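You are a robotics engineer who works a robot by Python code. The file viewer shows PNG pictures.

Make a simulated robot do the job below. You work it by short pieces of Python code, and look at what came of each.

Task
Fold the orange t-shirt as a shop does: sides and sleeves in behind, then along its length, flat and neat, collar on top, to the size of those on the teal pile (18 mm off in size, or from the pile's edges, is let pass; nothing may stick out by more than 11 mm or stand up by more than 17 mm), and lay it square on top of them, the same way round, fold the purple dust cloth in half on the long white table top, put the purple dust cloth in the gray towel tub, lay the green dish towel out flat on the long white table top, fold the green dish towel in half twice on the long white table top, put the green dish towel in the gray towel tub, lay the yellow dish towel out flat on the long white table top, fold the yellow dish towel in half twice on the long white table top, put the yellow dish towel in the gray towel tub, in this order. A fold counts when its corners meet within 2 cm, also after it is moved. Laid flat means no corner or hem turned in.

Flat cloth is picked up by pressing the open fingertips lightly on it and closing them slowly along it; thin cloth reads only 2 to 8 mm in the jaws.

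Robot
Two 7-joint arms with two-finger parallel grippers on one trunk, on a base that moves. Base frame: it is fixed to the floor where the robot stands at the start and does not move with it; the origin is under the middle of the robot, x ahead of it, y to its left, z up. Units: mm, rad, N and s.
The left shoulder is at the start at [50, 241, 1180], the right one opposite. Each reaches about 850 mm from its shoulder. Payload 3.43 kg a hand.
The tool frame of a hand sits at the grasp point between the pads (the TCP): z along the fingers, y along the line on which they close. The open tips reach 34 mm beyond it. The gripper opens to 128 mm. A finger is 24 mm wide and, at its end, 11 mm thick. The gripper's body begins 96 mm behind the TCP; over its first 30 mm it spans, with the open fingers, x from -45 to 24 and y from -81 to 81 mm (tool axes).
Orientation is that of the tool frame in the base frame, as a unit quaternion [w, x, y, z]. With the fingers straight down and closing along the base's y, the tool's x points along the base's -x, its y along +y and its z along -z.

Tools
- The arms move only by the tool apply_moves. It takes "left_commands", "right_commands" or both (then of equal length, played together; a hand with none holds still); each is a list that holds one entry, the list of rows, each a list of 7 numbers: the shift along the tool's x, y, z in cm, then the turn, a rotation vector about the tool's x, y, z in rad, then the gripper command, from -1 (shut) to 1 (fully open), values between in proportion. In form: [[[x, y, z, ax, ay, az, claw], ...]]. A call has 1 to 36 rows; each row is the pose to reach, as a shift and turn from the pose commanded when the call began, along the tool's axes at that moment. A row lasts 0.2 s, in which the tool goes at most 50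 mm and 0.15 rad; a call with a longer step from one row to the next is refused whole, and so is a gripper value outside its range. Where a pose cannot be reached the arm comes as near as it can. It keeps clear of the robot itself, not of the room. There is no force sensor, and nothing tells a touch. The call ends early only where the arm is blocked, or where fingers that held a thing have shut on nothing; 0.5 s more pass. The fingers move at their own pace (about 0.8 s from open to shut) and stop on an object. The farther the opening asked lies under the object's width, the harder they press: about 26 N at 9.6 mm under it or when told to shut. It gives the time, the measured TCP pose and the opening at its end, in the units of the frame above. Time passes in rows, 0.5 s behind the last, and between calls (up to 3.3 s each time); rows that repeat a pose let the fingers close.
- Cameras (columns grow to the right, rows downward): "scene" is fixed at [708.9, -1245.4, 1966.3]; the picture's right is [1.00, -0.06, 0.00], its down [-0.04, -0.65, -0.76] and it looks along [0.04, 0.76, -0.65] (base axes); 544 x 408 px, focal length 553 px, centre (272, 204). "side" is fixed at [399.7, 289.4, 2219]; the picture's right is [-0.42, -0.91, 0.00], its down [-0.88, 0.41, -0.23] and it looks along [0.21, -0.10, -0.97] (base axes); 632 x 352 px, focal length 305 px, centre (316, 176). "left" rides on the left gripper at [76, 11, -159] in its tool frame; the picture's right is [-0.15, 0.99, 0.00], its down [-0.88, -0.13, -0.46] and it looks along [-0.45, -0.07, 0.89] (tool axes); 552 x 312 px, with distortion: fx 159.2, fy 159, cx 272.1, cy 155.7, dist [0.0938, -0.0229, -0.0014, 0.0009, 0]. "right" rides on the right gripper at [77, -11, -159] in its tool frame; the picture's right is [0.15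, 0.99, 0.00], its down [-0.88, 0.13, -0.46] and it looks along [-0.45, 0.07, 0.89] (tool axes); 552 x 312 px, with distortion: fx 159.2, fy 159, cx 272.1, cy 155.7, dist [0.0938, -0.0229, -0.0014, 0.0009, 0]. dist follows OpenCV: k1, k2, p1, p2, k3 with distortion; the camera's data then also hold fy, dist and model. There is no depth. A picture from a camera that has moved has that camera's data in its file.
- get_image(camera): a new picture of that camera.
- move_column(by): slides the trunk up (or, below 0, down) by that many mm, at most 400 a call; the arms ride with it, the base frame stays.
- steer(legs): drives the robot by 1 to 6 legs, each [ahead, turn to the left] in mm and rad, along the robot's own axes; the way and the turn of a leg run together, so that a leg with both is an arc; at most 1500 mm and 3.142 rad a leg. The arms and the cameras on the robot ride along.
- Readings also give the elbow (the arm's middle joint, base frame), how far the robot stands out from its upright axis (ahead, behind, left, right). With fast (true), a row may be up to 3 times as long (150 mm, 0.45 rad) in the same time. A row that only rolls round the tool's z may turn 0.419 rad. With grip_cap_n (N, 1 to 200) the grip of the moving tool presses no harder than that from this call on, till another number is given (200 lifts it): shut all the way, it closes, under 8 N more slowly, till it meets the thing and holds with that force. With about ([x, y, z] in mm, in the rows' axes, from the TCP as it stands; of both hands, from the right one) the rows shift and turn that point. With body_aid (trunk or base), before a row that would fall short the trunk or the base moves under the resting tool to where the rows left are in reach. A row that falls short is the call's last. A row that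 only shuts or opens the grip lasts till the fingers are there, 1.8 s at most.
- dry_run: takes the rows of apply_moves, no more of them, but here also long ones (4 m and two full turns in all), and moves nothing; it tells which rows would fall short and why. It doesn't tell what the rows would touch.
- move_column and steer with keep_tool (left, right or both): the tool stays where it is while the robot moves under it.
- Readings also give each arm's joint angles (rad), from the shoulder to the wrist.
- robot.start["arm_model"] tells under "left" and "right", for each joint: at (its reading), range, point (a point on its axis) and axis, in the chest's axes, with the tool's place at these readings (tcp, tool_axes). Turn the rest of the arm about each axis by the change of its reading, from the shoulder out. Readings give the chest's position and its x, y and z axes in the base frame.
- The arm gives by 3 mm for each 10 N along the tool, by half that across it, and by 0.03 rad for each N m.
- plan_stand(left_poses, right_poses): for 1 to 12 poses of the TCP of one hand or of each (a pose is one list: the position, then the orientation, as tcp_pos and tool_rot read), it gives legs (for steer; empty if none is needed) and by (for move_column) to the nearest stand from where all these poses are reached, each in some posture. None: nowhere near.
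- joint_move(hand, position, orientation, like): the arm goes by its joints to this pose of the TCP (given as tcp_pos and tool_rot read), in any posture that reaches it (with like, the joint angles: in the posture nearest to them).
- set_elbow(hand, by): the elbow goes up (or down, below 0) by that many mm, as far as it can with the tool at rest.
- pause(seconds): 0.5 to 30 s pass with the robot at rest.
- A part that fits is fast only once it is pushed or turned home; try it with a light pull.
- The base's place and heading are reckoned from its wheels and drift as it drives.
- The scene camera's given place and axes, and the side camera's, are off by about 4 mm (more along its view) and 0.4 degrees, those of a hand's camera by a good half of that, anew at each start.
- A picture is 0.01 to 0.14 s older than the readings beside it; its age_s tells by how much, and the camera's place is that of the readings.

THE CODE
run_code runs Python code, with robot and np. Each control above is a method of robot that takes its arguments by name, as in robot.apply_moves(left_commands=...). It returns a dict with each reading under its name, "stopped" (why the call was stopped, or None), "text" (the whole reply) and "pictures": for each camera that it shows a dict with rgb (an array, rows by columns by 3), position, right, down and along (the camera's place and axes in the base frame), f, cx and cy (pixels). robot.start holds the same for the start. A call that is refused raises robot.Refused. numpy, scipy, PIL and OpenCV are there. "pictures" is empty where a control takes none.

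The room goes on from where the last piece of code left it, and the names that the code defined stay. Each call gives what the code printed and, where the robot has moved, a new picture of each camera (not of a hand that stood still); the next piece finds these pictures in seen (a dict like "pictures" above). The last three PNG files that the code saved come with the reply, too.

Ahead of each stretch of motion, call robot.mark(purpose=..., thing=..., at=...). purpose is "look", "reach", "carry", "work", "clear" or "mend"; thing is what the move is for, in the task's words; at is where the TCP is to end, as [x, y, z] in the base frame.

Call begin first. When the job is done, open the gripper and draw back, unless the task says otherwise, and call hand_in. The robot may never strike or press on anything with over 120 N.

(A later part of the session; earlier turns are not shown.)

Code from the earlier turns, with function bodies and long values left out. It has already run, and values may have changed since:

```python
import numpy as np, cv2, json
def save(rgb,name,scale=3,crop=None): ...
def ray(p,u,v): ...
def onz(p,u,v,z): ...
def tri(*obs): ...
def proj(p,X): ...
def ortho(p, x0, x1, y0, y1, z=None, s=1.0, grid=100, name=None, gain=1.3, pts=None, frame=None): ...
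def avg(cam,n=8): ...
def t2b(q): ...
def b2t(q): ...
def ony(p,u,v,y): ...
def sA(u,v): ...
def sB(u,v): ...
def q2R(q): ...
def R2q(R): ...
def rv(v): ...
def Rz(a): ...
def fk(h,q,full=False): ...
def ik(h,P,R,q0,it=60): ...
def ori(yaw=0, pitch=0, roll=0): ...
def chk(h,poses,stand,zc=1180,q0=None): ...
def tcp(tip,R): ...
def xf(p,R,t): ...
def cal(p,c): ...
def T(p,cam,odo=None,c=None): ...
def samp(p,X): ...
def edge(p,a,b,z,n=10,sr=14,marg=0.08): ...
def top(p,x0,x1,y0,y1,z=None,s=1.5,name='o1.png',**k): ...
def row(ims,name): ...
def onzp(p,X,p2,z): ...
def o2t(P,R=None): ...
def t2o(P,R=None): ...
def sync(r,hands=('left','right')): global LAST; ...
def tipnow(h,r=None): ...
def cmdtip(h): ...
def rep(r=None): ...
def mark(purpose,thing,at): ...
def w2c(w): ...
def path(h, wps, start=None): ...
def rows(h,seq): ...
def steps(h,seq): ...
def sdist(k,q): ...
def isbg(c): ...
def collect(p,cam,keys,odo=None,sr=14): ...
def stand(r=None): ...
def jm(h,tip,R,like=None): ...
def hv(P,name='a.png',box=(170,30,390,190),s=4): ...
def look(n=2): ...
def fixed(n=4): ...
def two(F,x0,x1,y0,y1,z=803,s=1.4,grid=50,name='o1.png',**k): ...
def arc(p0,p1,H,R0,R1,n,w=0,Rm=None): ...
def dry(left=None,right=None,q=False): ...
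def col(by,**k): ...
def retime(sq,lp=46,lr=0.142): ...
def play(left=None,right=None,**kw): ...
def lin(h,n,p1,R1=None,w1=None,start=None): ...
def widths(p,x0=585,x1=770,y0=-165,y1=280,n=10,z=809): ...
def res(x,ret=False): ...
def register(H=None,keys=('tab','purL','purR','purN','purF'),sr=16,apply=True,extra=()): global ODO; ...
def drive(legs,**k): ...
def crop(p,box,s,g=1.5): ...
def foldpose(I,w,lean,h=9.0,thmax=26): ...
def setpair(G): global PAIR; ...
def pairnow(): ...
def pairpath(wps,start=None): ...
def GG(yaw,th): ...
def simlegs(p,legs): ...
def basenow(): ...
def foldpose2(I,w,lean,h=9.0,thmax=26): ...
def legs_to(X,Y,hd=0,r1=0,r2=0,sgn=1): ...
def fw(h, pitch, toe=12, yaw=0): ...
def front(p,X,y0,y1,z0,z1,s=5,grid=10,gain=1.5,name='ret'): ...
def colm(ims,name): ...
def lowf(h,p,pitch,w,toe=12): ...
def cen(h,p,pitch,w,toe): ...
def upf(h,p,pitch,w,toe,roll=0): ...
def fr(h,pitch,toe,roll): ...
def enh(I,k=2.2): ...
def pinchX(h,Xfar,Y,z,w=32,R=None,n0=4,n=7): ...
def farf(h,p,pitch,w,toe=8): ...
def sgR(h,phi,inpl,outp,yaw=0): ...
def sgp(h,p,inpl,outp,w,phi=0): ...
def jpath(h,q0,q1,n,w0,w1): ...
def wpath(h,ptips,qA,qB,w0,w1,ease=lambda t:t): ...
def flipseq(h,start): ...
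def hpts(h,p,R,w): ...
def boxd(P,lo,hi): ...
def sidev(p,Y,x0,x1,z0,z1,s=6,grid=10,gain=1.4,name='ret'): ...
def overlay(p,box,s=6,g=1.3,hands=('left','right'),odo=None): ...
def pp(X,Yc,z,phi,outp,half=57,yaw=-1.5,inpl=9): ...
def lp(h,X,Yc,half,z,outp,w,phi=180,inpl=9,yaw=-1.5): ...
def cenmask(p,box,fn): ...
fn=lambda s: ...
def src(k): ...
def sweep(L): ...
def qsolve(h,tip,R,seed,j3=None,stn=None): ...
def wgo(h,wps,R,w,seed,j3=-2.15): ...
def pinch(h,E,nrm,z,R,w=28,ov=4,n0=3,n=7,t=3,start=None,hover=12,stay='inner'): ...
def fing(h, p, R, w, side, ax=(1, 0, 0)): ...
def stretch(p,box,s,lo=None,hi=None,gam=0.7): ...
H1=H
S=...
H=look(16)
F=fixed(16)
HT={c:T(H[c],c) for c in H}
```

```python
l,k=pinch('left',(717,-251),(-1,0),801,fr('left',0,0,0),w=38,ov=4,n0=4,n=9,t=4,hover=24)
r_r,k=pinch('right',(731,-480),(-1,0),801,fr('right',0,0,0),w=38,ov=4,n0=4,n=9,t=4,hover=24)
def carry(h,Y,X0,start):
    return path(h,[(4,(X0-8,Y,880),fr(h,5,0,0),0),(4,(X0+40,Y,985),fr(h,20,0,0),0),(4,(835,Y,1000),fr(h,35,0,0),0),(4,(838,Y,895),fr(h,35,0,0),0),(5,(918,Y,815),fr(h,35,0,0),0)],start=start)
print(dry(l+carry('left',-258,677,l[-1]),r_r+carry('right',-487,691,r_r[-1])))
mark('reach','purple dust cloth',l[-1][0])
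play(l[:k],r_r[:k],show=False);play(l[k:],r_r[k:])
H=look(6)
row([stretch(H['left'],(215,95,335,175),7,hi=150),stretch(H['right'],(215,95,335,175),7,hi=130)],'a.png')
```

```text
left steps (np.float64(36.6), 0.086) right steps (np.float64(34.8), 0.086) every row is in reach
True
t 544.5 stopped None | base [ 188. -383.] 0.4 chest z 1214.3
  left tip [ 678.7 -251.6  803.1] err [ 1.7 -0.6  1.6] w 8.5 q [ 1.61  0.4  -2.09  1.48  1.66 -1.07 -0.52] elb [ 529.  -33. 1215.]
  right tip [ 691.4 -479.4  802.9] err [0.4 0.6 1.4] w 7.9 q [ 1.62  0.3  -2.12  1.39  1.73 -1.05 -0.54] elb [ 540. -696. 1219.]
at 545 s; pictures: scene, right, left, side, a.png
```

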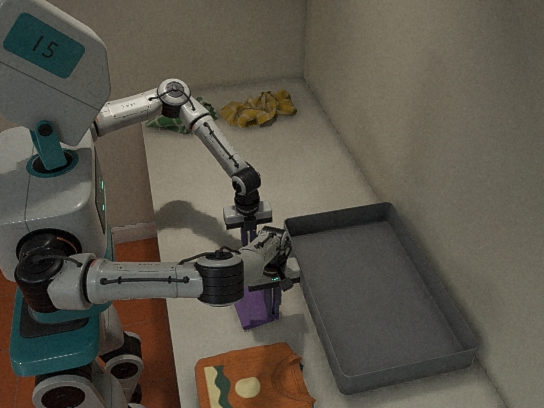

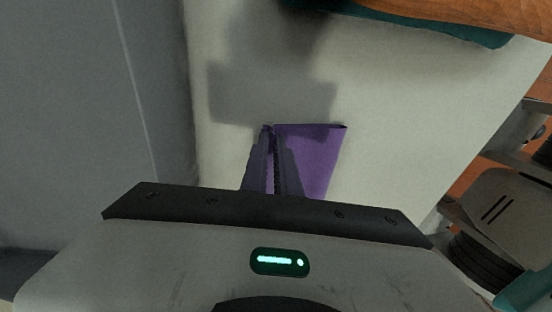

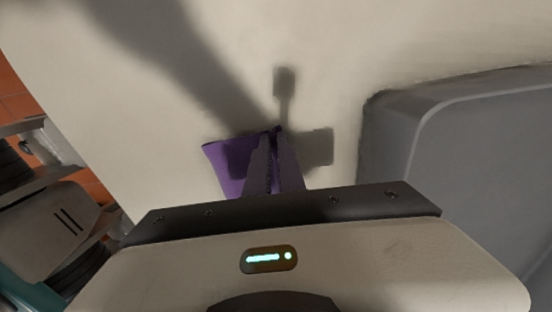

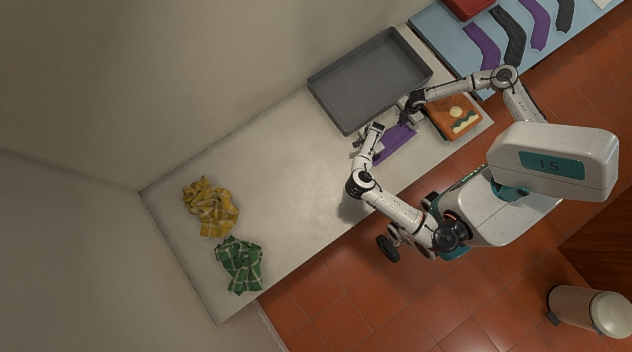

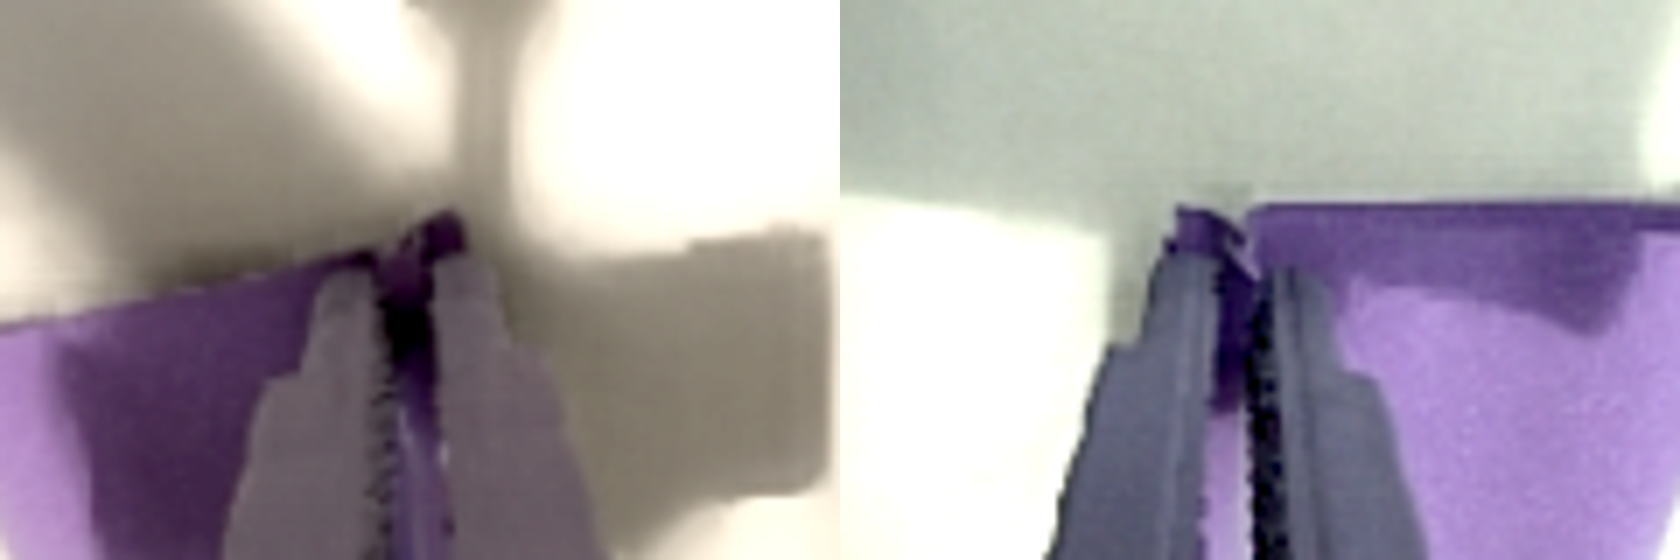

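```python
S={}
for h,X0,Y in(('left',677,-251),('right',691,-480)):
    S[h]=path(h,[(2,(X0-2,Y,822),None,0),(3,(X0-12,Y,880),fr(h,5,0,0),0)])
mark('carry','purple dust cloth',(918,-262,815))
play(S['left'],S['right'])
H=look(3)
row([stretch(H['left'],(215,85,335,175),7,hi=150),stretch(H['right'],(215,85,335,175),7,hi=130)],'a.png')
```

```text
t 546.1 stopped None | base [ 188. -383.] 0.4 chest z 1213.4
  left tip [ 665.  -251.1  880.3] err [ 0.  -0.1  0.3] w 8.5 q [ 1.79  0.49 -2.07  1.74  1.63 -1.13 -0.38] elb [ 512.   -6. 1267.]
  right tip [ 678.5 -480.1  880.3] err [-0.5 -0.1  0.3] w 7.9 q [ 1.82  0.39 -2.1   1.65  1.7  -1.09 -0.38] elb [ 526. -721. 1275.]
at 546 s; pictures: scene, right, left, side, a.png
```

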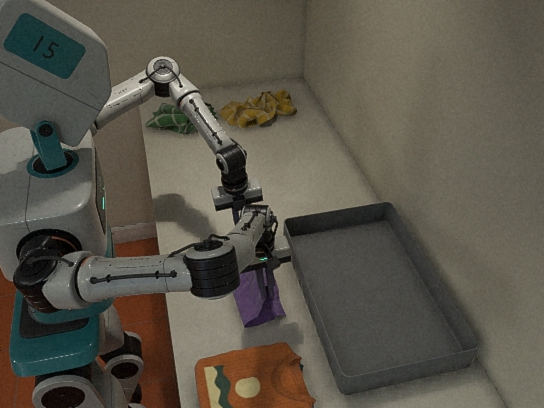

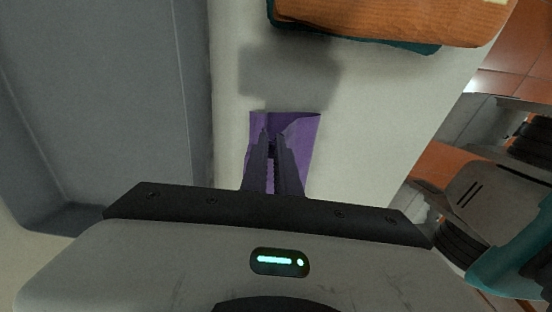

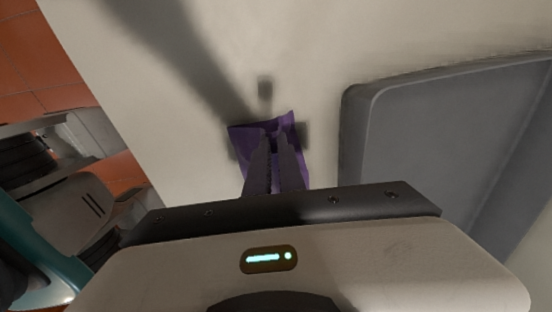

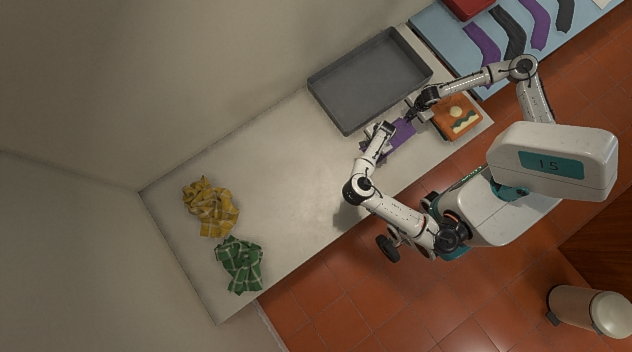

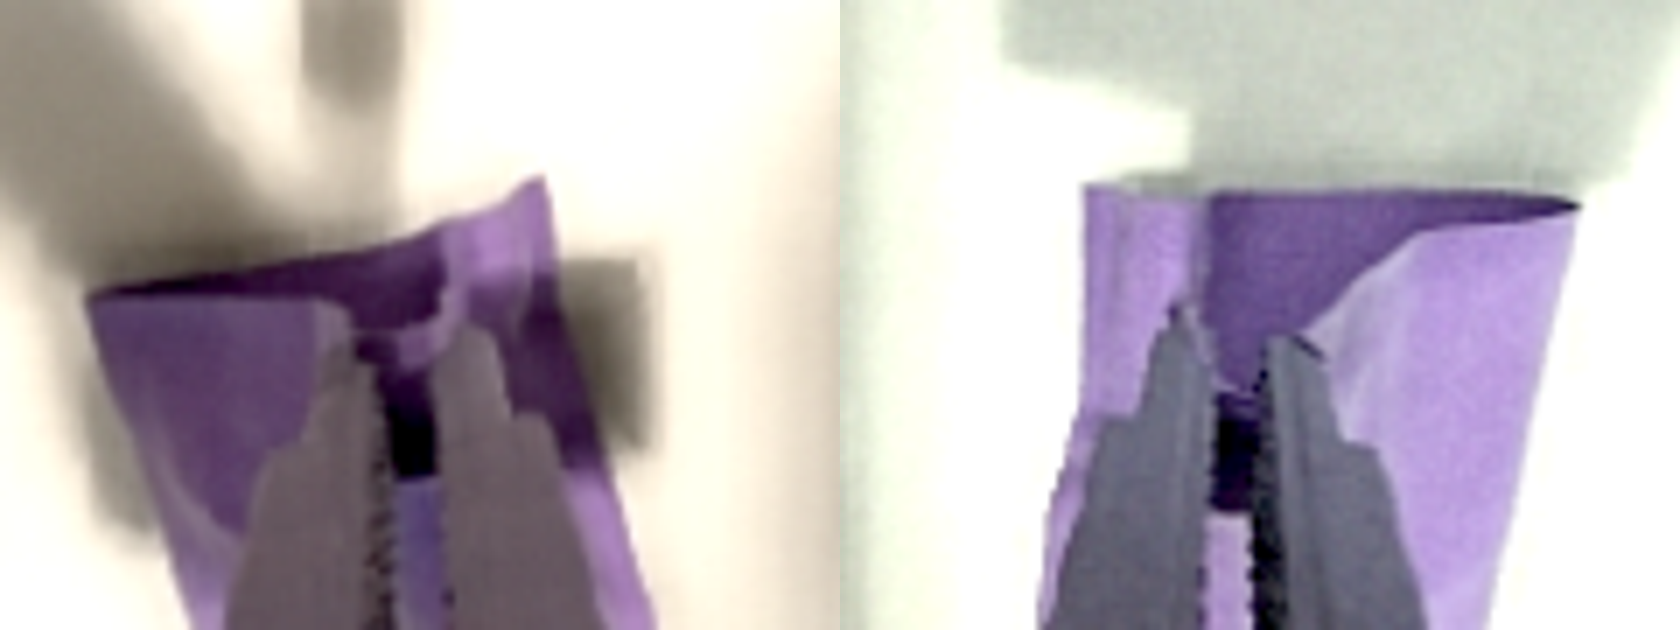

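```python
H=look(12);HT={c:T(H[c],c) for c in H}
row([top(HT['left'],570,760,-340,-200,z=804,s=5,name='ret',grid=10,gain=2.0),top(HT['right'],570,760,-530,-390,z=804,s=5,name='ret',grid=10,gain=2.0)],'a.png')
F=fixed(12);stretch(F['scene'],(230,275,310,335),12,hi=140).save('b.png')
```

```text
at 546 s; pictures: a.png, b.png
```

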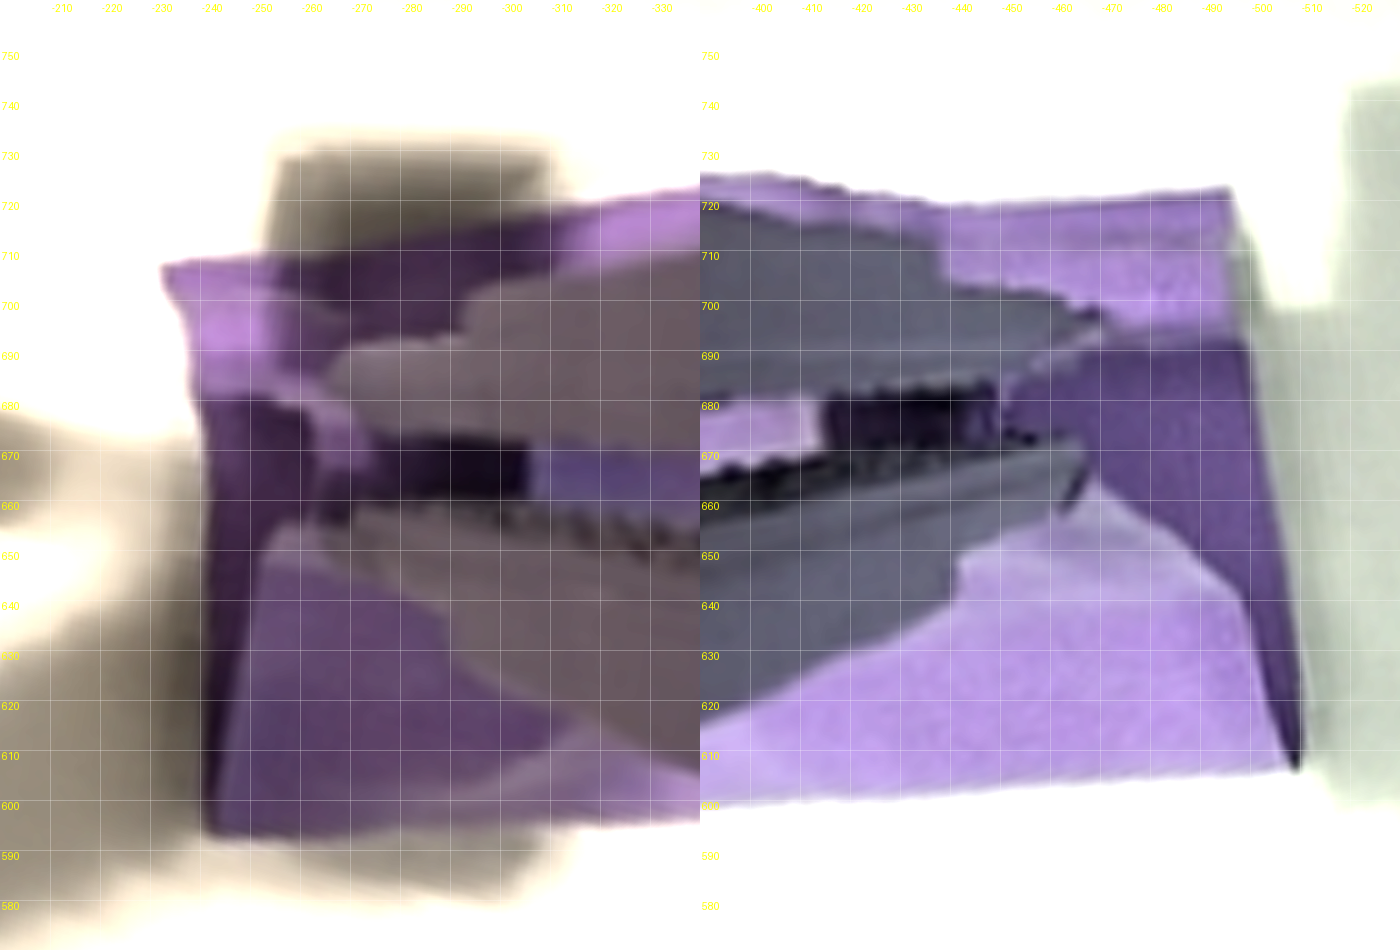

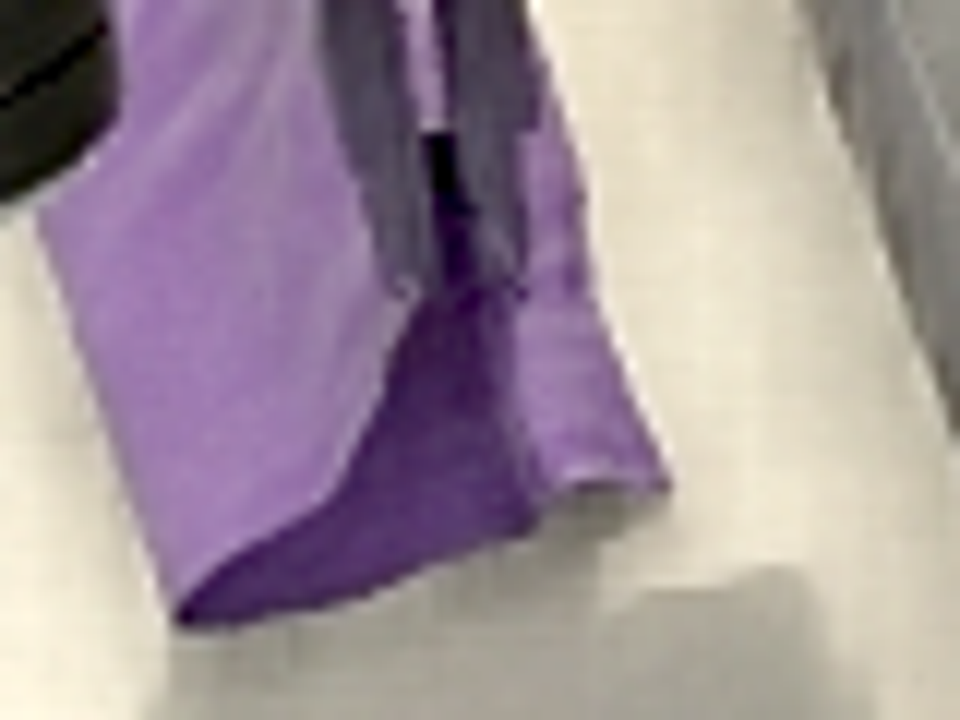

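```python
S={}
for h,X0,Y,Xe in(('left',672,-251,612),('right',688,-479,626)):
    R=fr(h,0,0,0)
    S[h]=path(h,[(2,(X0-10,Y,850),R,0),(3,(X0,Y,812),R,0),(1,None,None,0)])
    S[h]+=path(h,[(4,)+fing(h,(X0-4,Y,812),R,54,-1),(2,)+fing(h,(X0-4,Y,836),R,54,-1),(3,(Xe,Y,846),R,42)],start=(S[h][-1][0],R,8))
mark('mend','purple dust cloth',S['left'][5][0])
play(S['left'],S['right'])
H=look(12);HT={c:T(H[c],c) for c in H}
row([top(HT['left'],570,760,-340,-200,z=805,s=5,name='ret',grid=10,gain=2.0),top(HT['right'],570,760,-530,-390,z=805,s=5,name='ret',grid=10,gain=2.0)],'a.png')
F=fixed(12);row([stretch(F['scene'],(230,275,310,335),12,hi=140),stretch(F['side'],(345,105,425,175),10,hi=170)],'b.png')
```

```text
t 549.7 stopped None | base [ 188. -383.] 0.4 chest z 1213.8
  left tip [ 612.8 -251.5  846.1] err [ 0.8 -0.5  0.1] w 42.0 q [ 1.75  0.5  -2.11  1.83  1.61 -1.09 -0.3 ] elb [ 513.   -3. 1253.]
  right tip [ 626.1 -479.6  845.9] err [ 0.1 -0.6 -0.1] w 42.1 q [ 1.77  0.4  -2.14  1.74  1.68 -1.06 -0.3 ] elb [ 527. -726. 1260.]
at 550 s; pictures: scene, right, left, side, a.png, b.png
```

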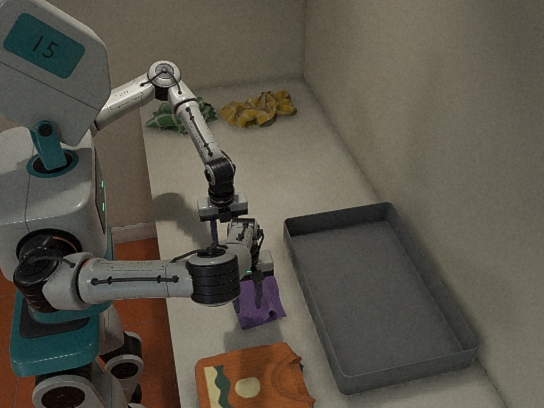

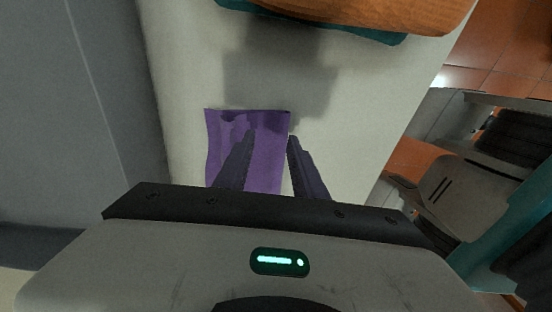

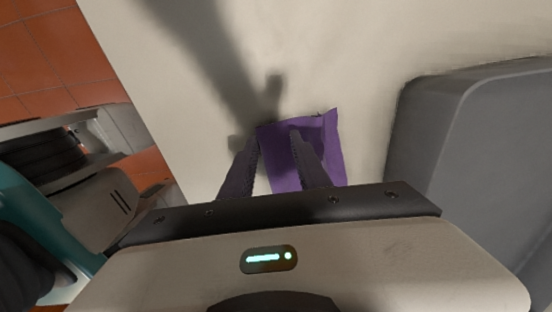

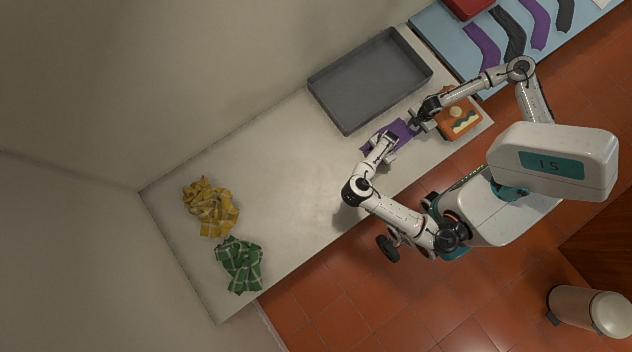

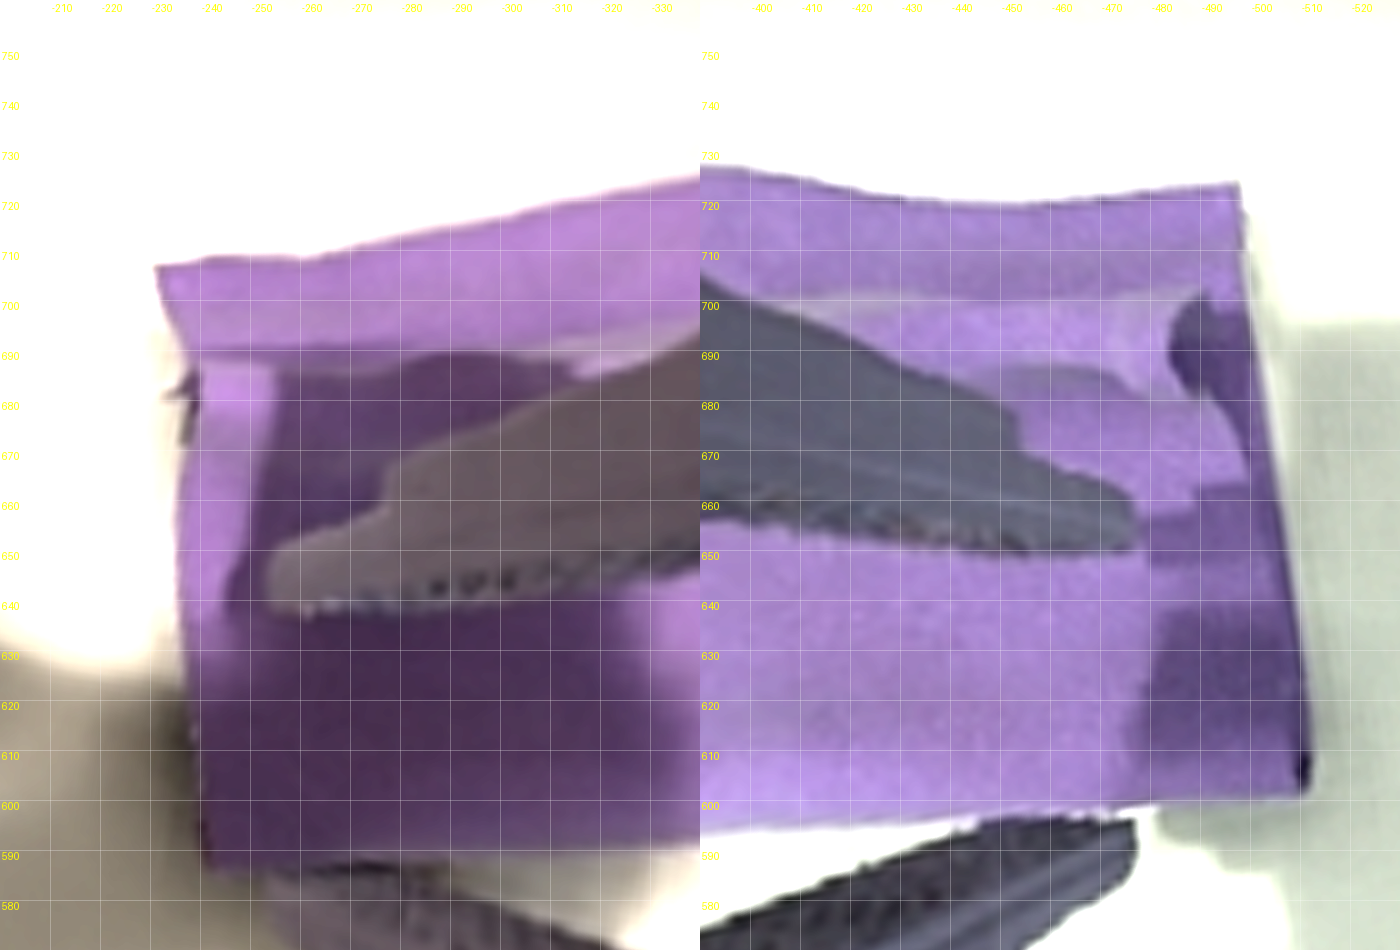

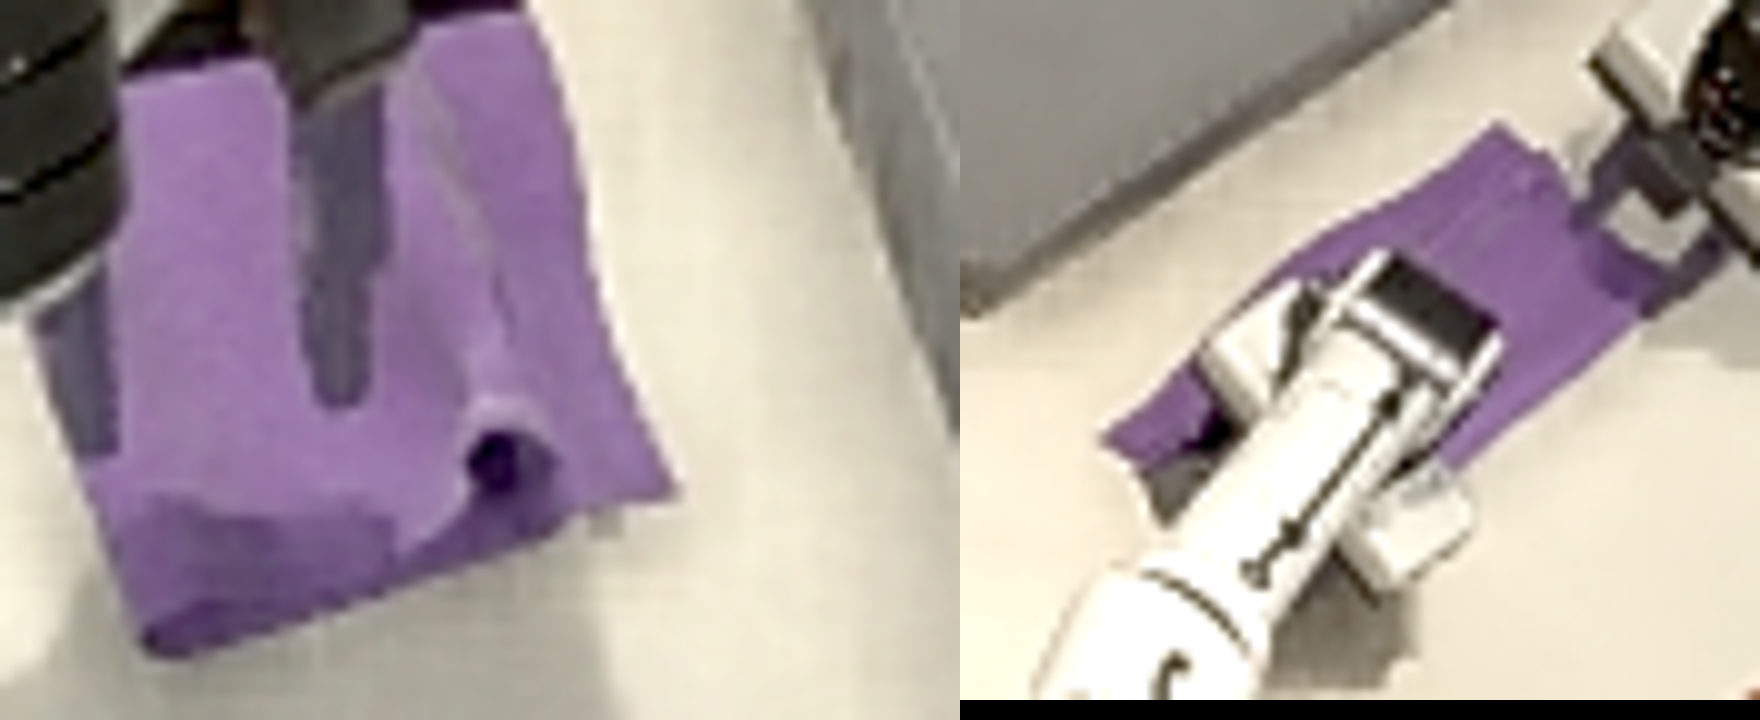

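```python
S={}
for h,Xc,Y in(('left',678,-252),('right',690,-478)):
    R=fr(h,0,0,0)
    S[h]=path(h,[(4,(Xc,Y,836),R,32),(3,(Xc,Y,808.5),R,32),(3,(Xc,Y,808.5),R,9),(2,None,None,9),(3,(Xc-1,Y,836),R,9)])
mark('mend','purple dust cloth',S['left'][9][0])
play(S['left'],S['right'])
H=look(6)
F=fixed(8);row([stretch(H['left'],(215,85,335,175),6,hi=150),stretch(H['right'],(215,85,335,175),6,hi=130),stretch(F['scene'],(230,275,310,335),9,hi=140)],'a.png')
```

```text
t 559.4 stopped None | base [ 188. -383.] 0.4 chest z 1211.8
  left tip [ 677.4 -251.9  836.3] err [0.4 0.1 0.3] w 8.5 q [ 1.68  0.42 -2.07  1.53  1.69 -1.13 -0.52] elb [ 525.  -26. 1233.]
  right tip [ 688.7 -478.   836.2] err [-0.3  0.   0.2] w 8.5 q [ 1.7   0.32 -2.11  1.44  1.78 -1.09 -0.53] elb [ 537. -701. 1240.]
at 559 s; pictures: scene, right, left, side
```

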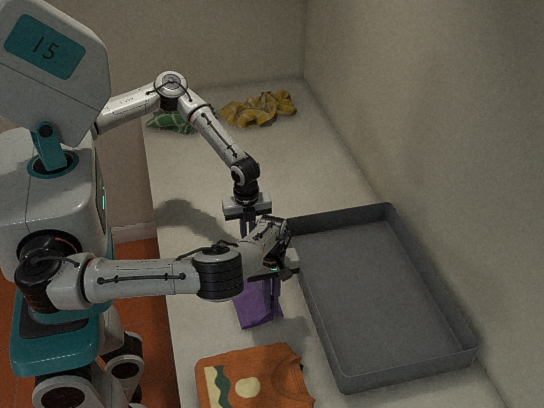

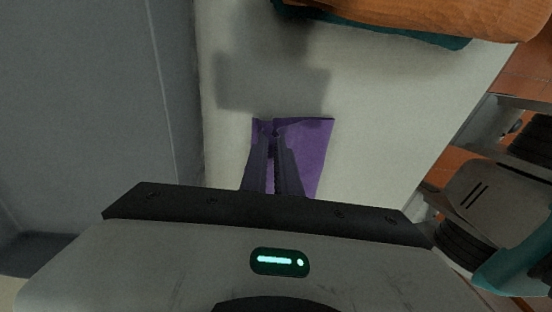

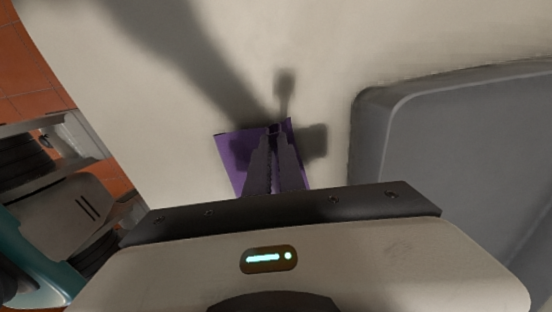

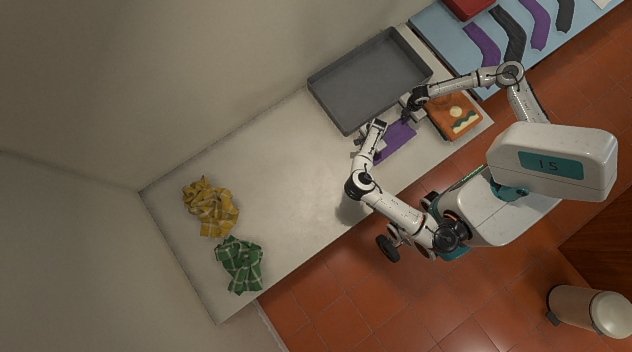

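View /workdir/runs/start0/a.png

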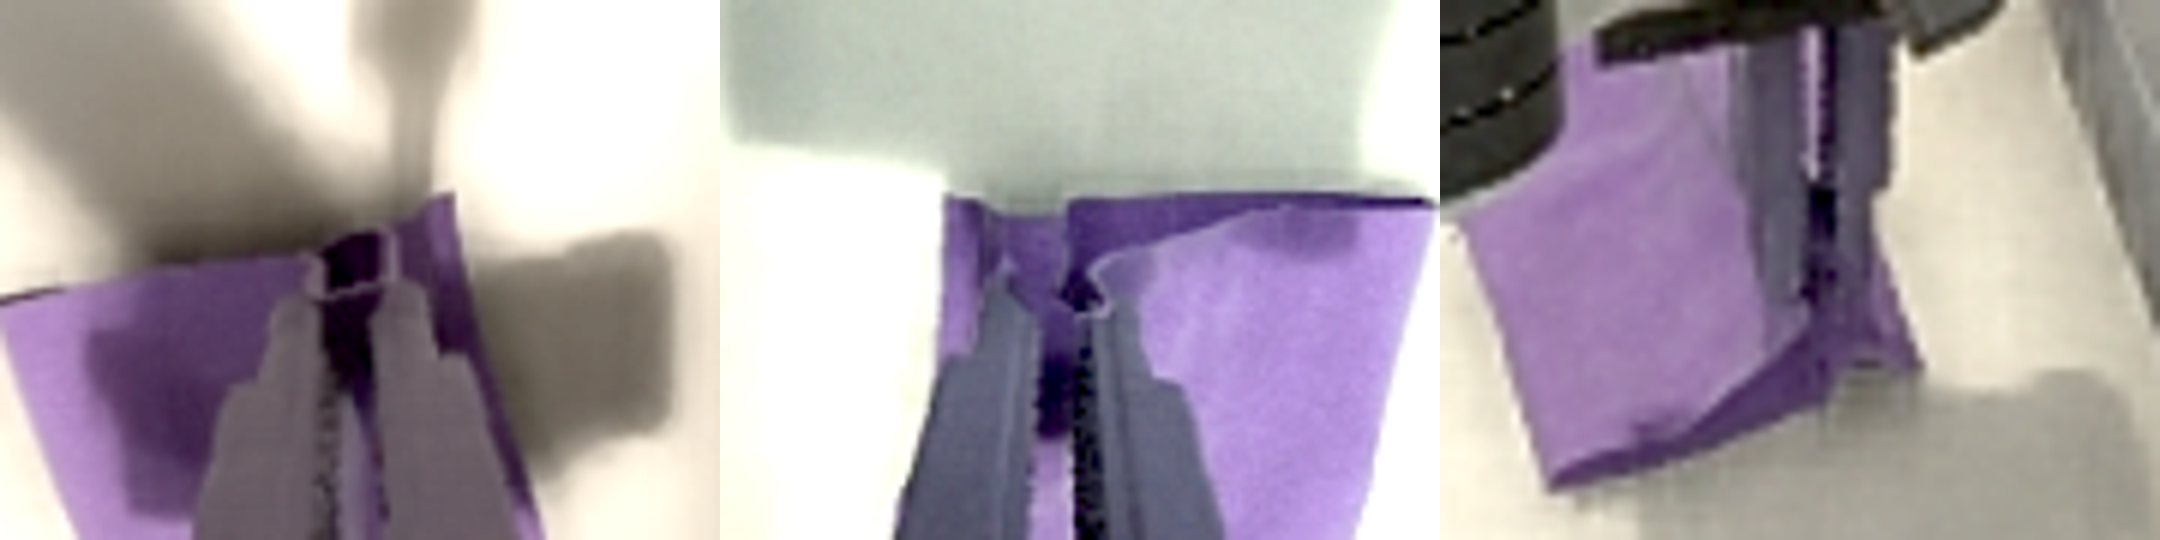

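```python
S={}
for h,Xc,Y,Xe in(('left',679,-252,606),('right',692,-478,620)):
    R=fr(h,0,0,0)
    S[h]=[(np.array([Xc+4,Y,840.]),R,60),(np.array([Xc+16,Y,840.]),R,60),(np.array([Xc+20,Y,842.]),R,60)]
    S[h]+=path(h,[(2,(Xc+10,Y,856),R,60),(4,(Xe,Y,846),R,42)],start=S[h][-1])
mark('mend','purple dust cloth',S['left'][2][0])
play(S['left'],S['right'])
H=look(12);HT={c:T(H[c],c) for c in H}
row([top(HT['left'],570,760,-340,-200,z=805,s=5,name='ret',grid=10,gain=2.0),top(HT['right'],570,760,-530,-390,z=805,s=5,name='ret',grid=10,gain=2.0)],'a.png')
F=fixed(12);row([stretch(F['scene'],(230,275,310,335),12,hi=140),stretch(F['side'],(345,105,425,175),10,hi=170)],'b.png')
```

```text
t 561.7 stopped None | base [ 188. -383.] 0.4 chest z 1213.7
  left tip [ 606.2 -252.4  846.4] err [ 0.2 -0.4  0.4] w 42.1 q [ 1.74  0.51 -2.1   1.85  1.6  -1.11 -0.28] elb [ 513.   -2. 1251.]
  right tip [ 619.8 -478.1  846.2] err [-0.2 -0.1  0.2] w 41.7 q [ 1.78  0.4  -2.15  1.77  1.68 -1.05 -0.28] elb [ 527. -725. 1263.]
at 562 s; pictures: scene, right, left, side, a.png, b.png
```

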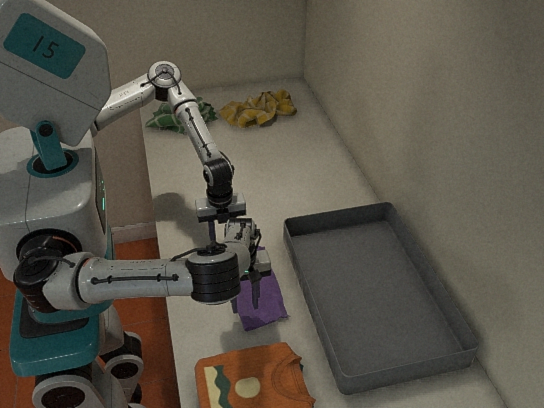

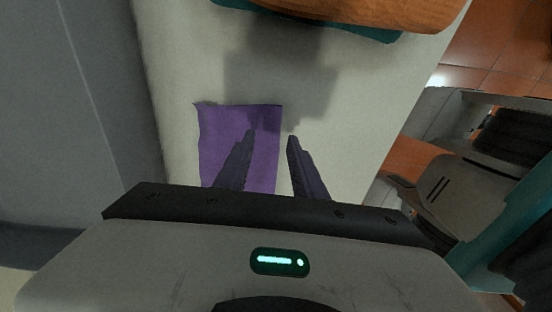

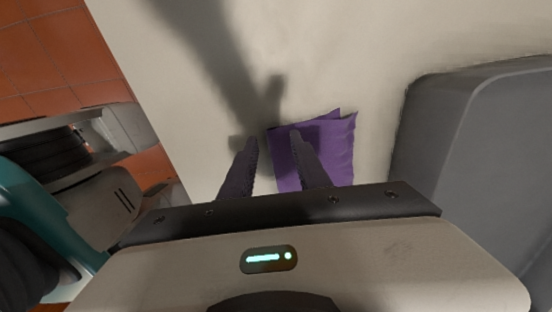

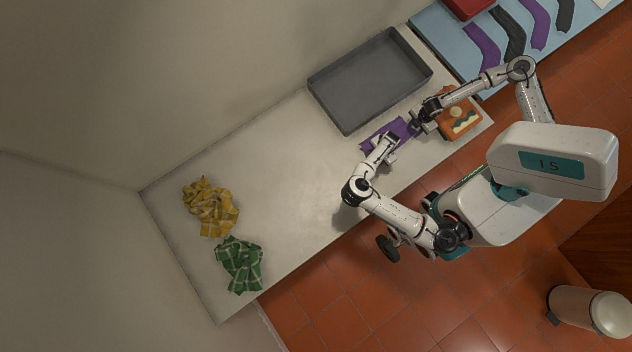

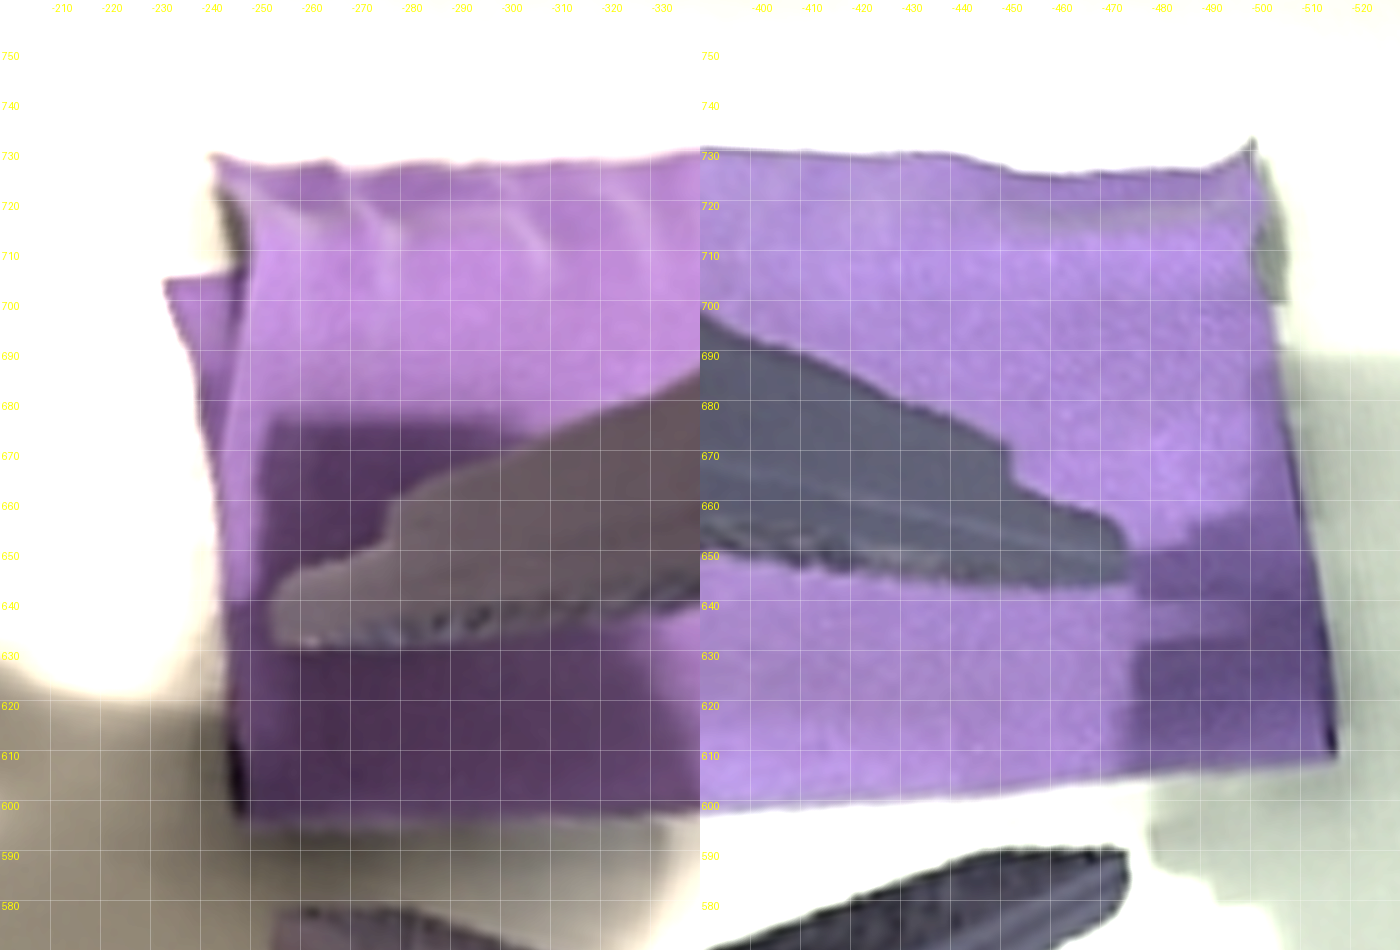

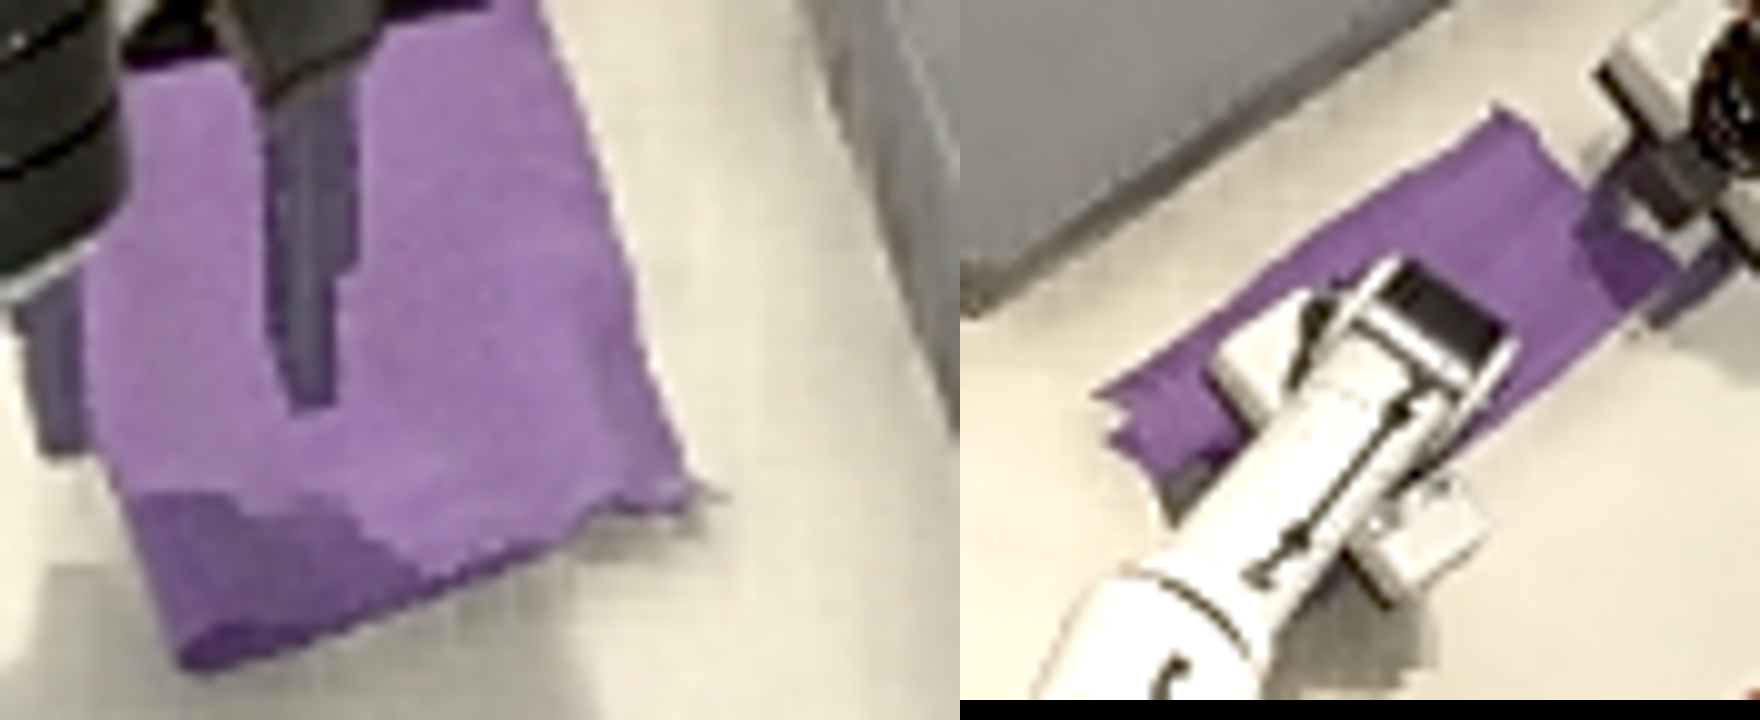

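```python
R=fr('left',0,0,0);a=(672,-266);b=(646,-258)
l=path('left',[(4,(*a,822),R,0),(2,(*a,804.6),R,0),(6,(*b,804.6),R,0)])
mark('mend','purple dust cloth',l[-1][0])
play(l)
H=look(10);HT={c:T(H[c],c) for c in H}
row([top(HT['left'],570,760,-340,-200,z=805,s=5,name='ret',grid=10,gain=2.0),top(HT['right'],570,760,-530,-390,z=805,s=5,name='ret',grid=10,gain=2.0)],'a.png')
```

```text
t 564.4 stopped None | base [ 188. -383.] 0.4 chest z 1214.9
  left tip [ 646.5 -257.7  804.6] err [0.5 0.3 0. ] w 0.0 q [ 1.64  0.42 -2.12  1.63  1.6  -1.05 -0.4 ] elb [ 526.  -26. 1224.]
  right tip [ 619.8 -477.9  846.2] err [-0.2  0.1  0.2] w 41.7 q [ 1.78  0.4  -2.15  1.77  1.67 -1.04 -0.28] elb [ 527. -724. 1264.]
at 564 s; pictures: scene, left, side, a.png
```

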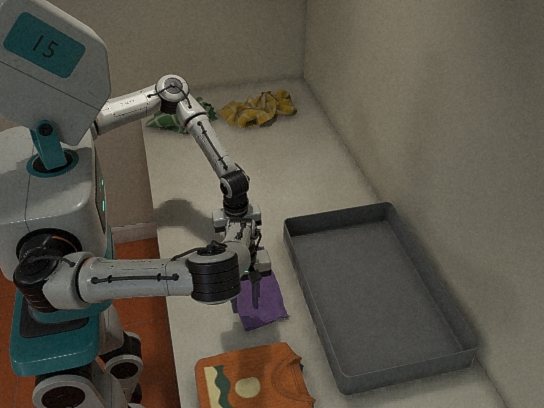

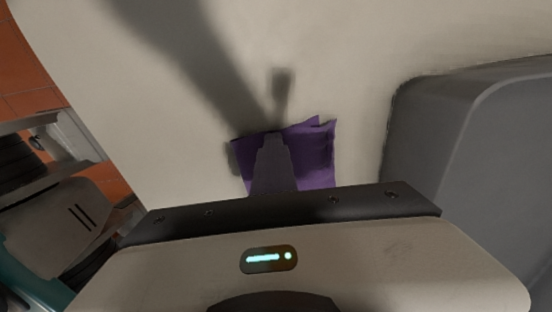

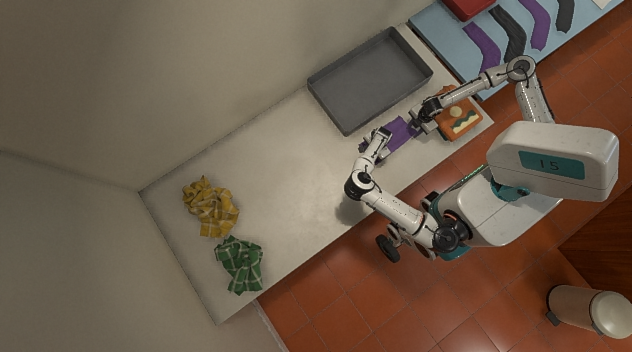

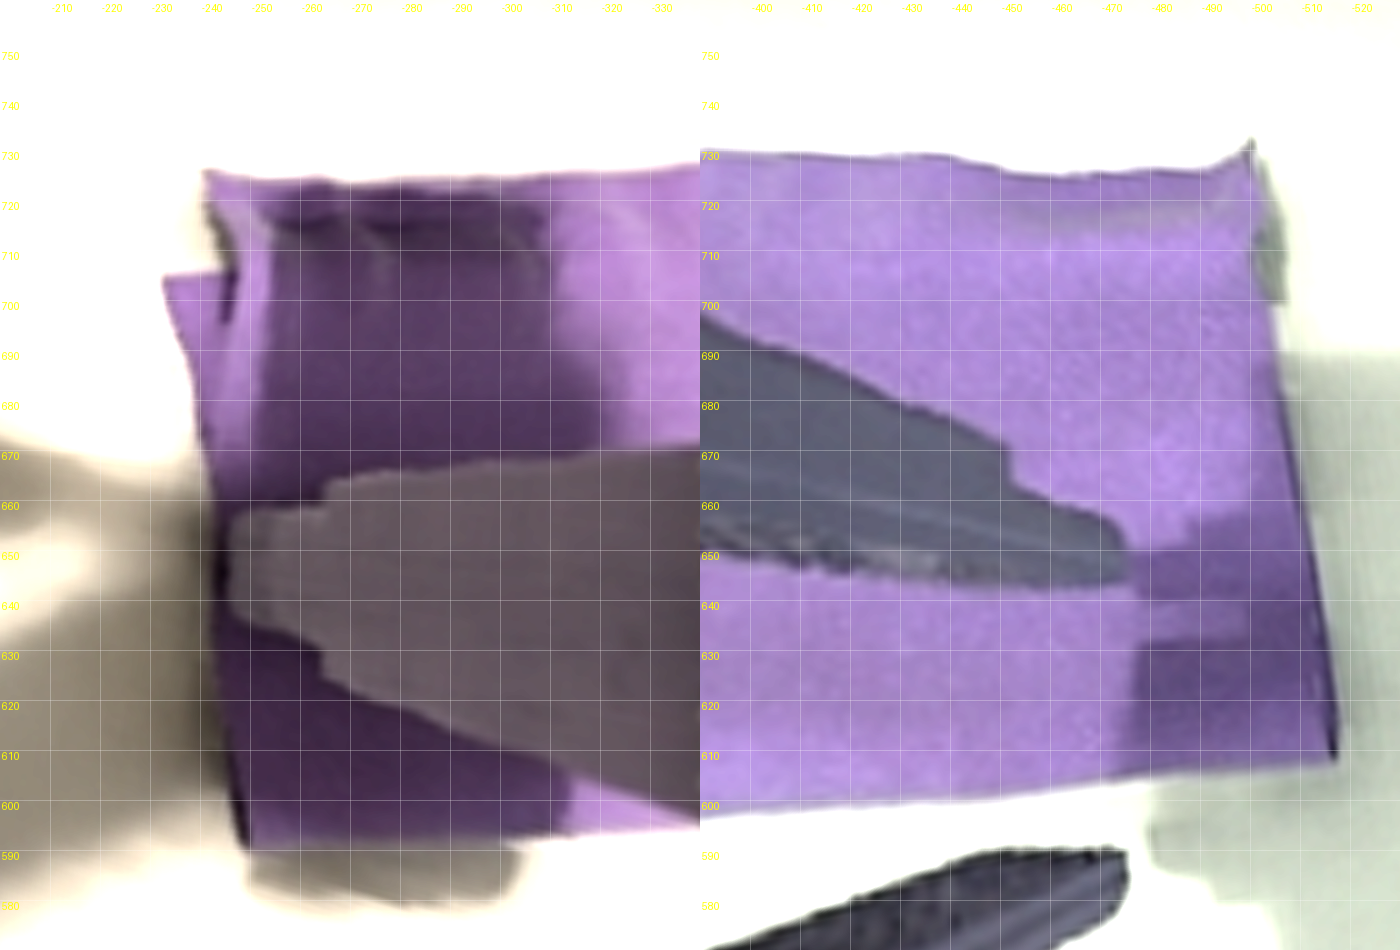

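```python
def spread(h,Pf,Pn,z,pitch=-1.5):
    Pf=np.array(Pf,float);Pn=np.array(Pn,float);u=Pf-Pn
    return (np.r_[(Pf+Pn)/2,z],fw(h,pitch,0,np.degrees(np.arctan2(u[1],u[0]))),np.linalg.norm(u))
Pf=(695,-231);Pn=np.array([660,-252.]);dn=np.array([-18,5.])
l=path('left',[(1,(648,-257,814),None,0),(5,)+spread('left',Pf,Pn,826),(3,)+spread('left',Pf,Pn,800.8)]);k=len(l)
l+=[spread('left',Pf,Pn+dn*t,800.8) for t in(.25,.5,.75,1,1)]
mark('mend','purple dust cloth',l[-1][0])
play(l[:k]);H1=look(6)
play(l[k:])
H=look(10);HT={c:T(H[c],c) for c in H}
row([top(T(H1['left'],'left'),570,760,-340,-200,z=805,s=4,name='ret',grid=10,gain=2.0),top(HT['left'],570,760,-340,-200,z=805,s=4,name='ret',grid=10,gain=2.0),top(HT['right'],570,760,-530,-390,z=805,s=4,name='ret',grid=10,gain=2.0)],'a.png')
```

```text
t 566.7 stopped None | base [ 188. -383.] 0.4 chest z 1214.2
  left tip [ 678.2 -241.8  802.6] err [ 0.7 -0.3  1.8] w 40.9 q [ 1.61  0.42 -2.1   1.46  1.7  -1.07 -0.04] elb [ 526.  -26. 1215.]
  right tip [ 619.6 -477.9  846.5] err [-0.4  0.1  0.5] w 41.7 q [ 1.78  0.4  -2.15  1.77  1.68 -1.05 -0.28] elb [ 527. -724. 1263.]
t 567.8 stopped None | base [ 188. -383.] 0.4 chest z 1216.7
  left tip [ 670.4 -239.8  802.5] err [ 1.9 -0.8  1.7] w 55.6 q [ 1.61  0.44 -2.1   1.51  1.67 -1.05 -0.25] elb [ 524.  -20. 1218.]
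  right tip [ 619.5 -478.   846.1] err [-0.5 -0.   0.1] w 41.7 q [ 1.77  0.4  -2.15  1.77  1.67 -1.04 -0.28] elb [ 527. -724. 1264.]
at 568 s; pictures: scene, left, side, a.png
```

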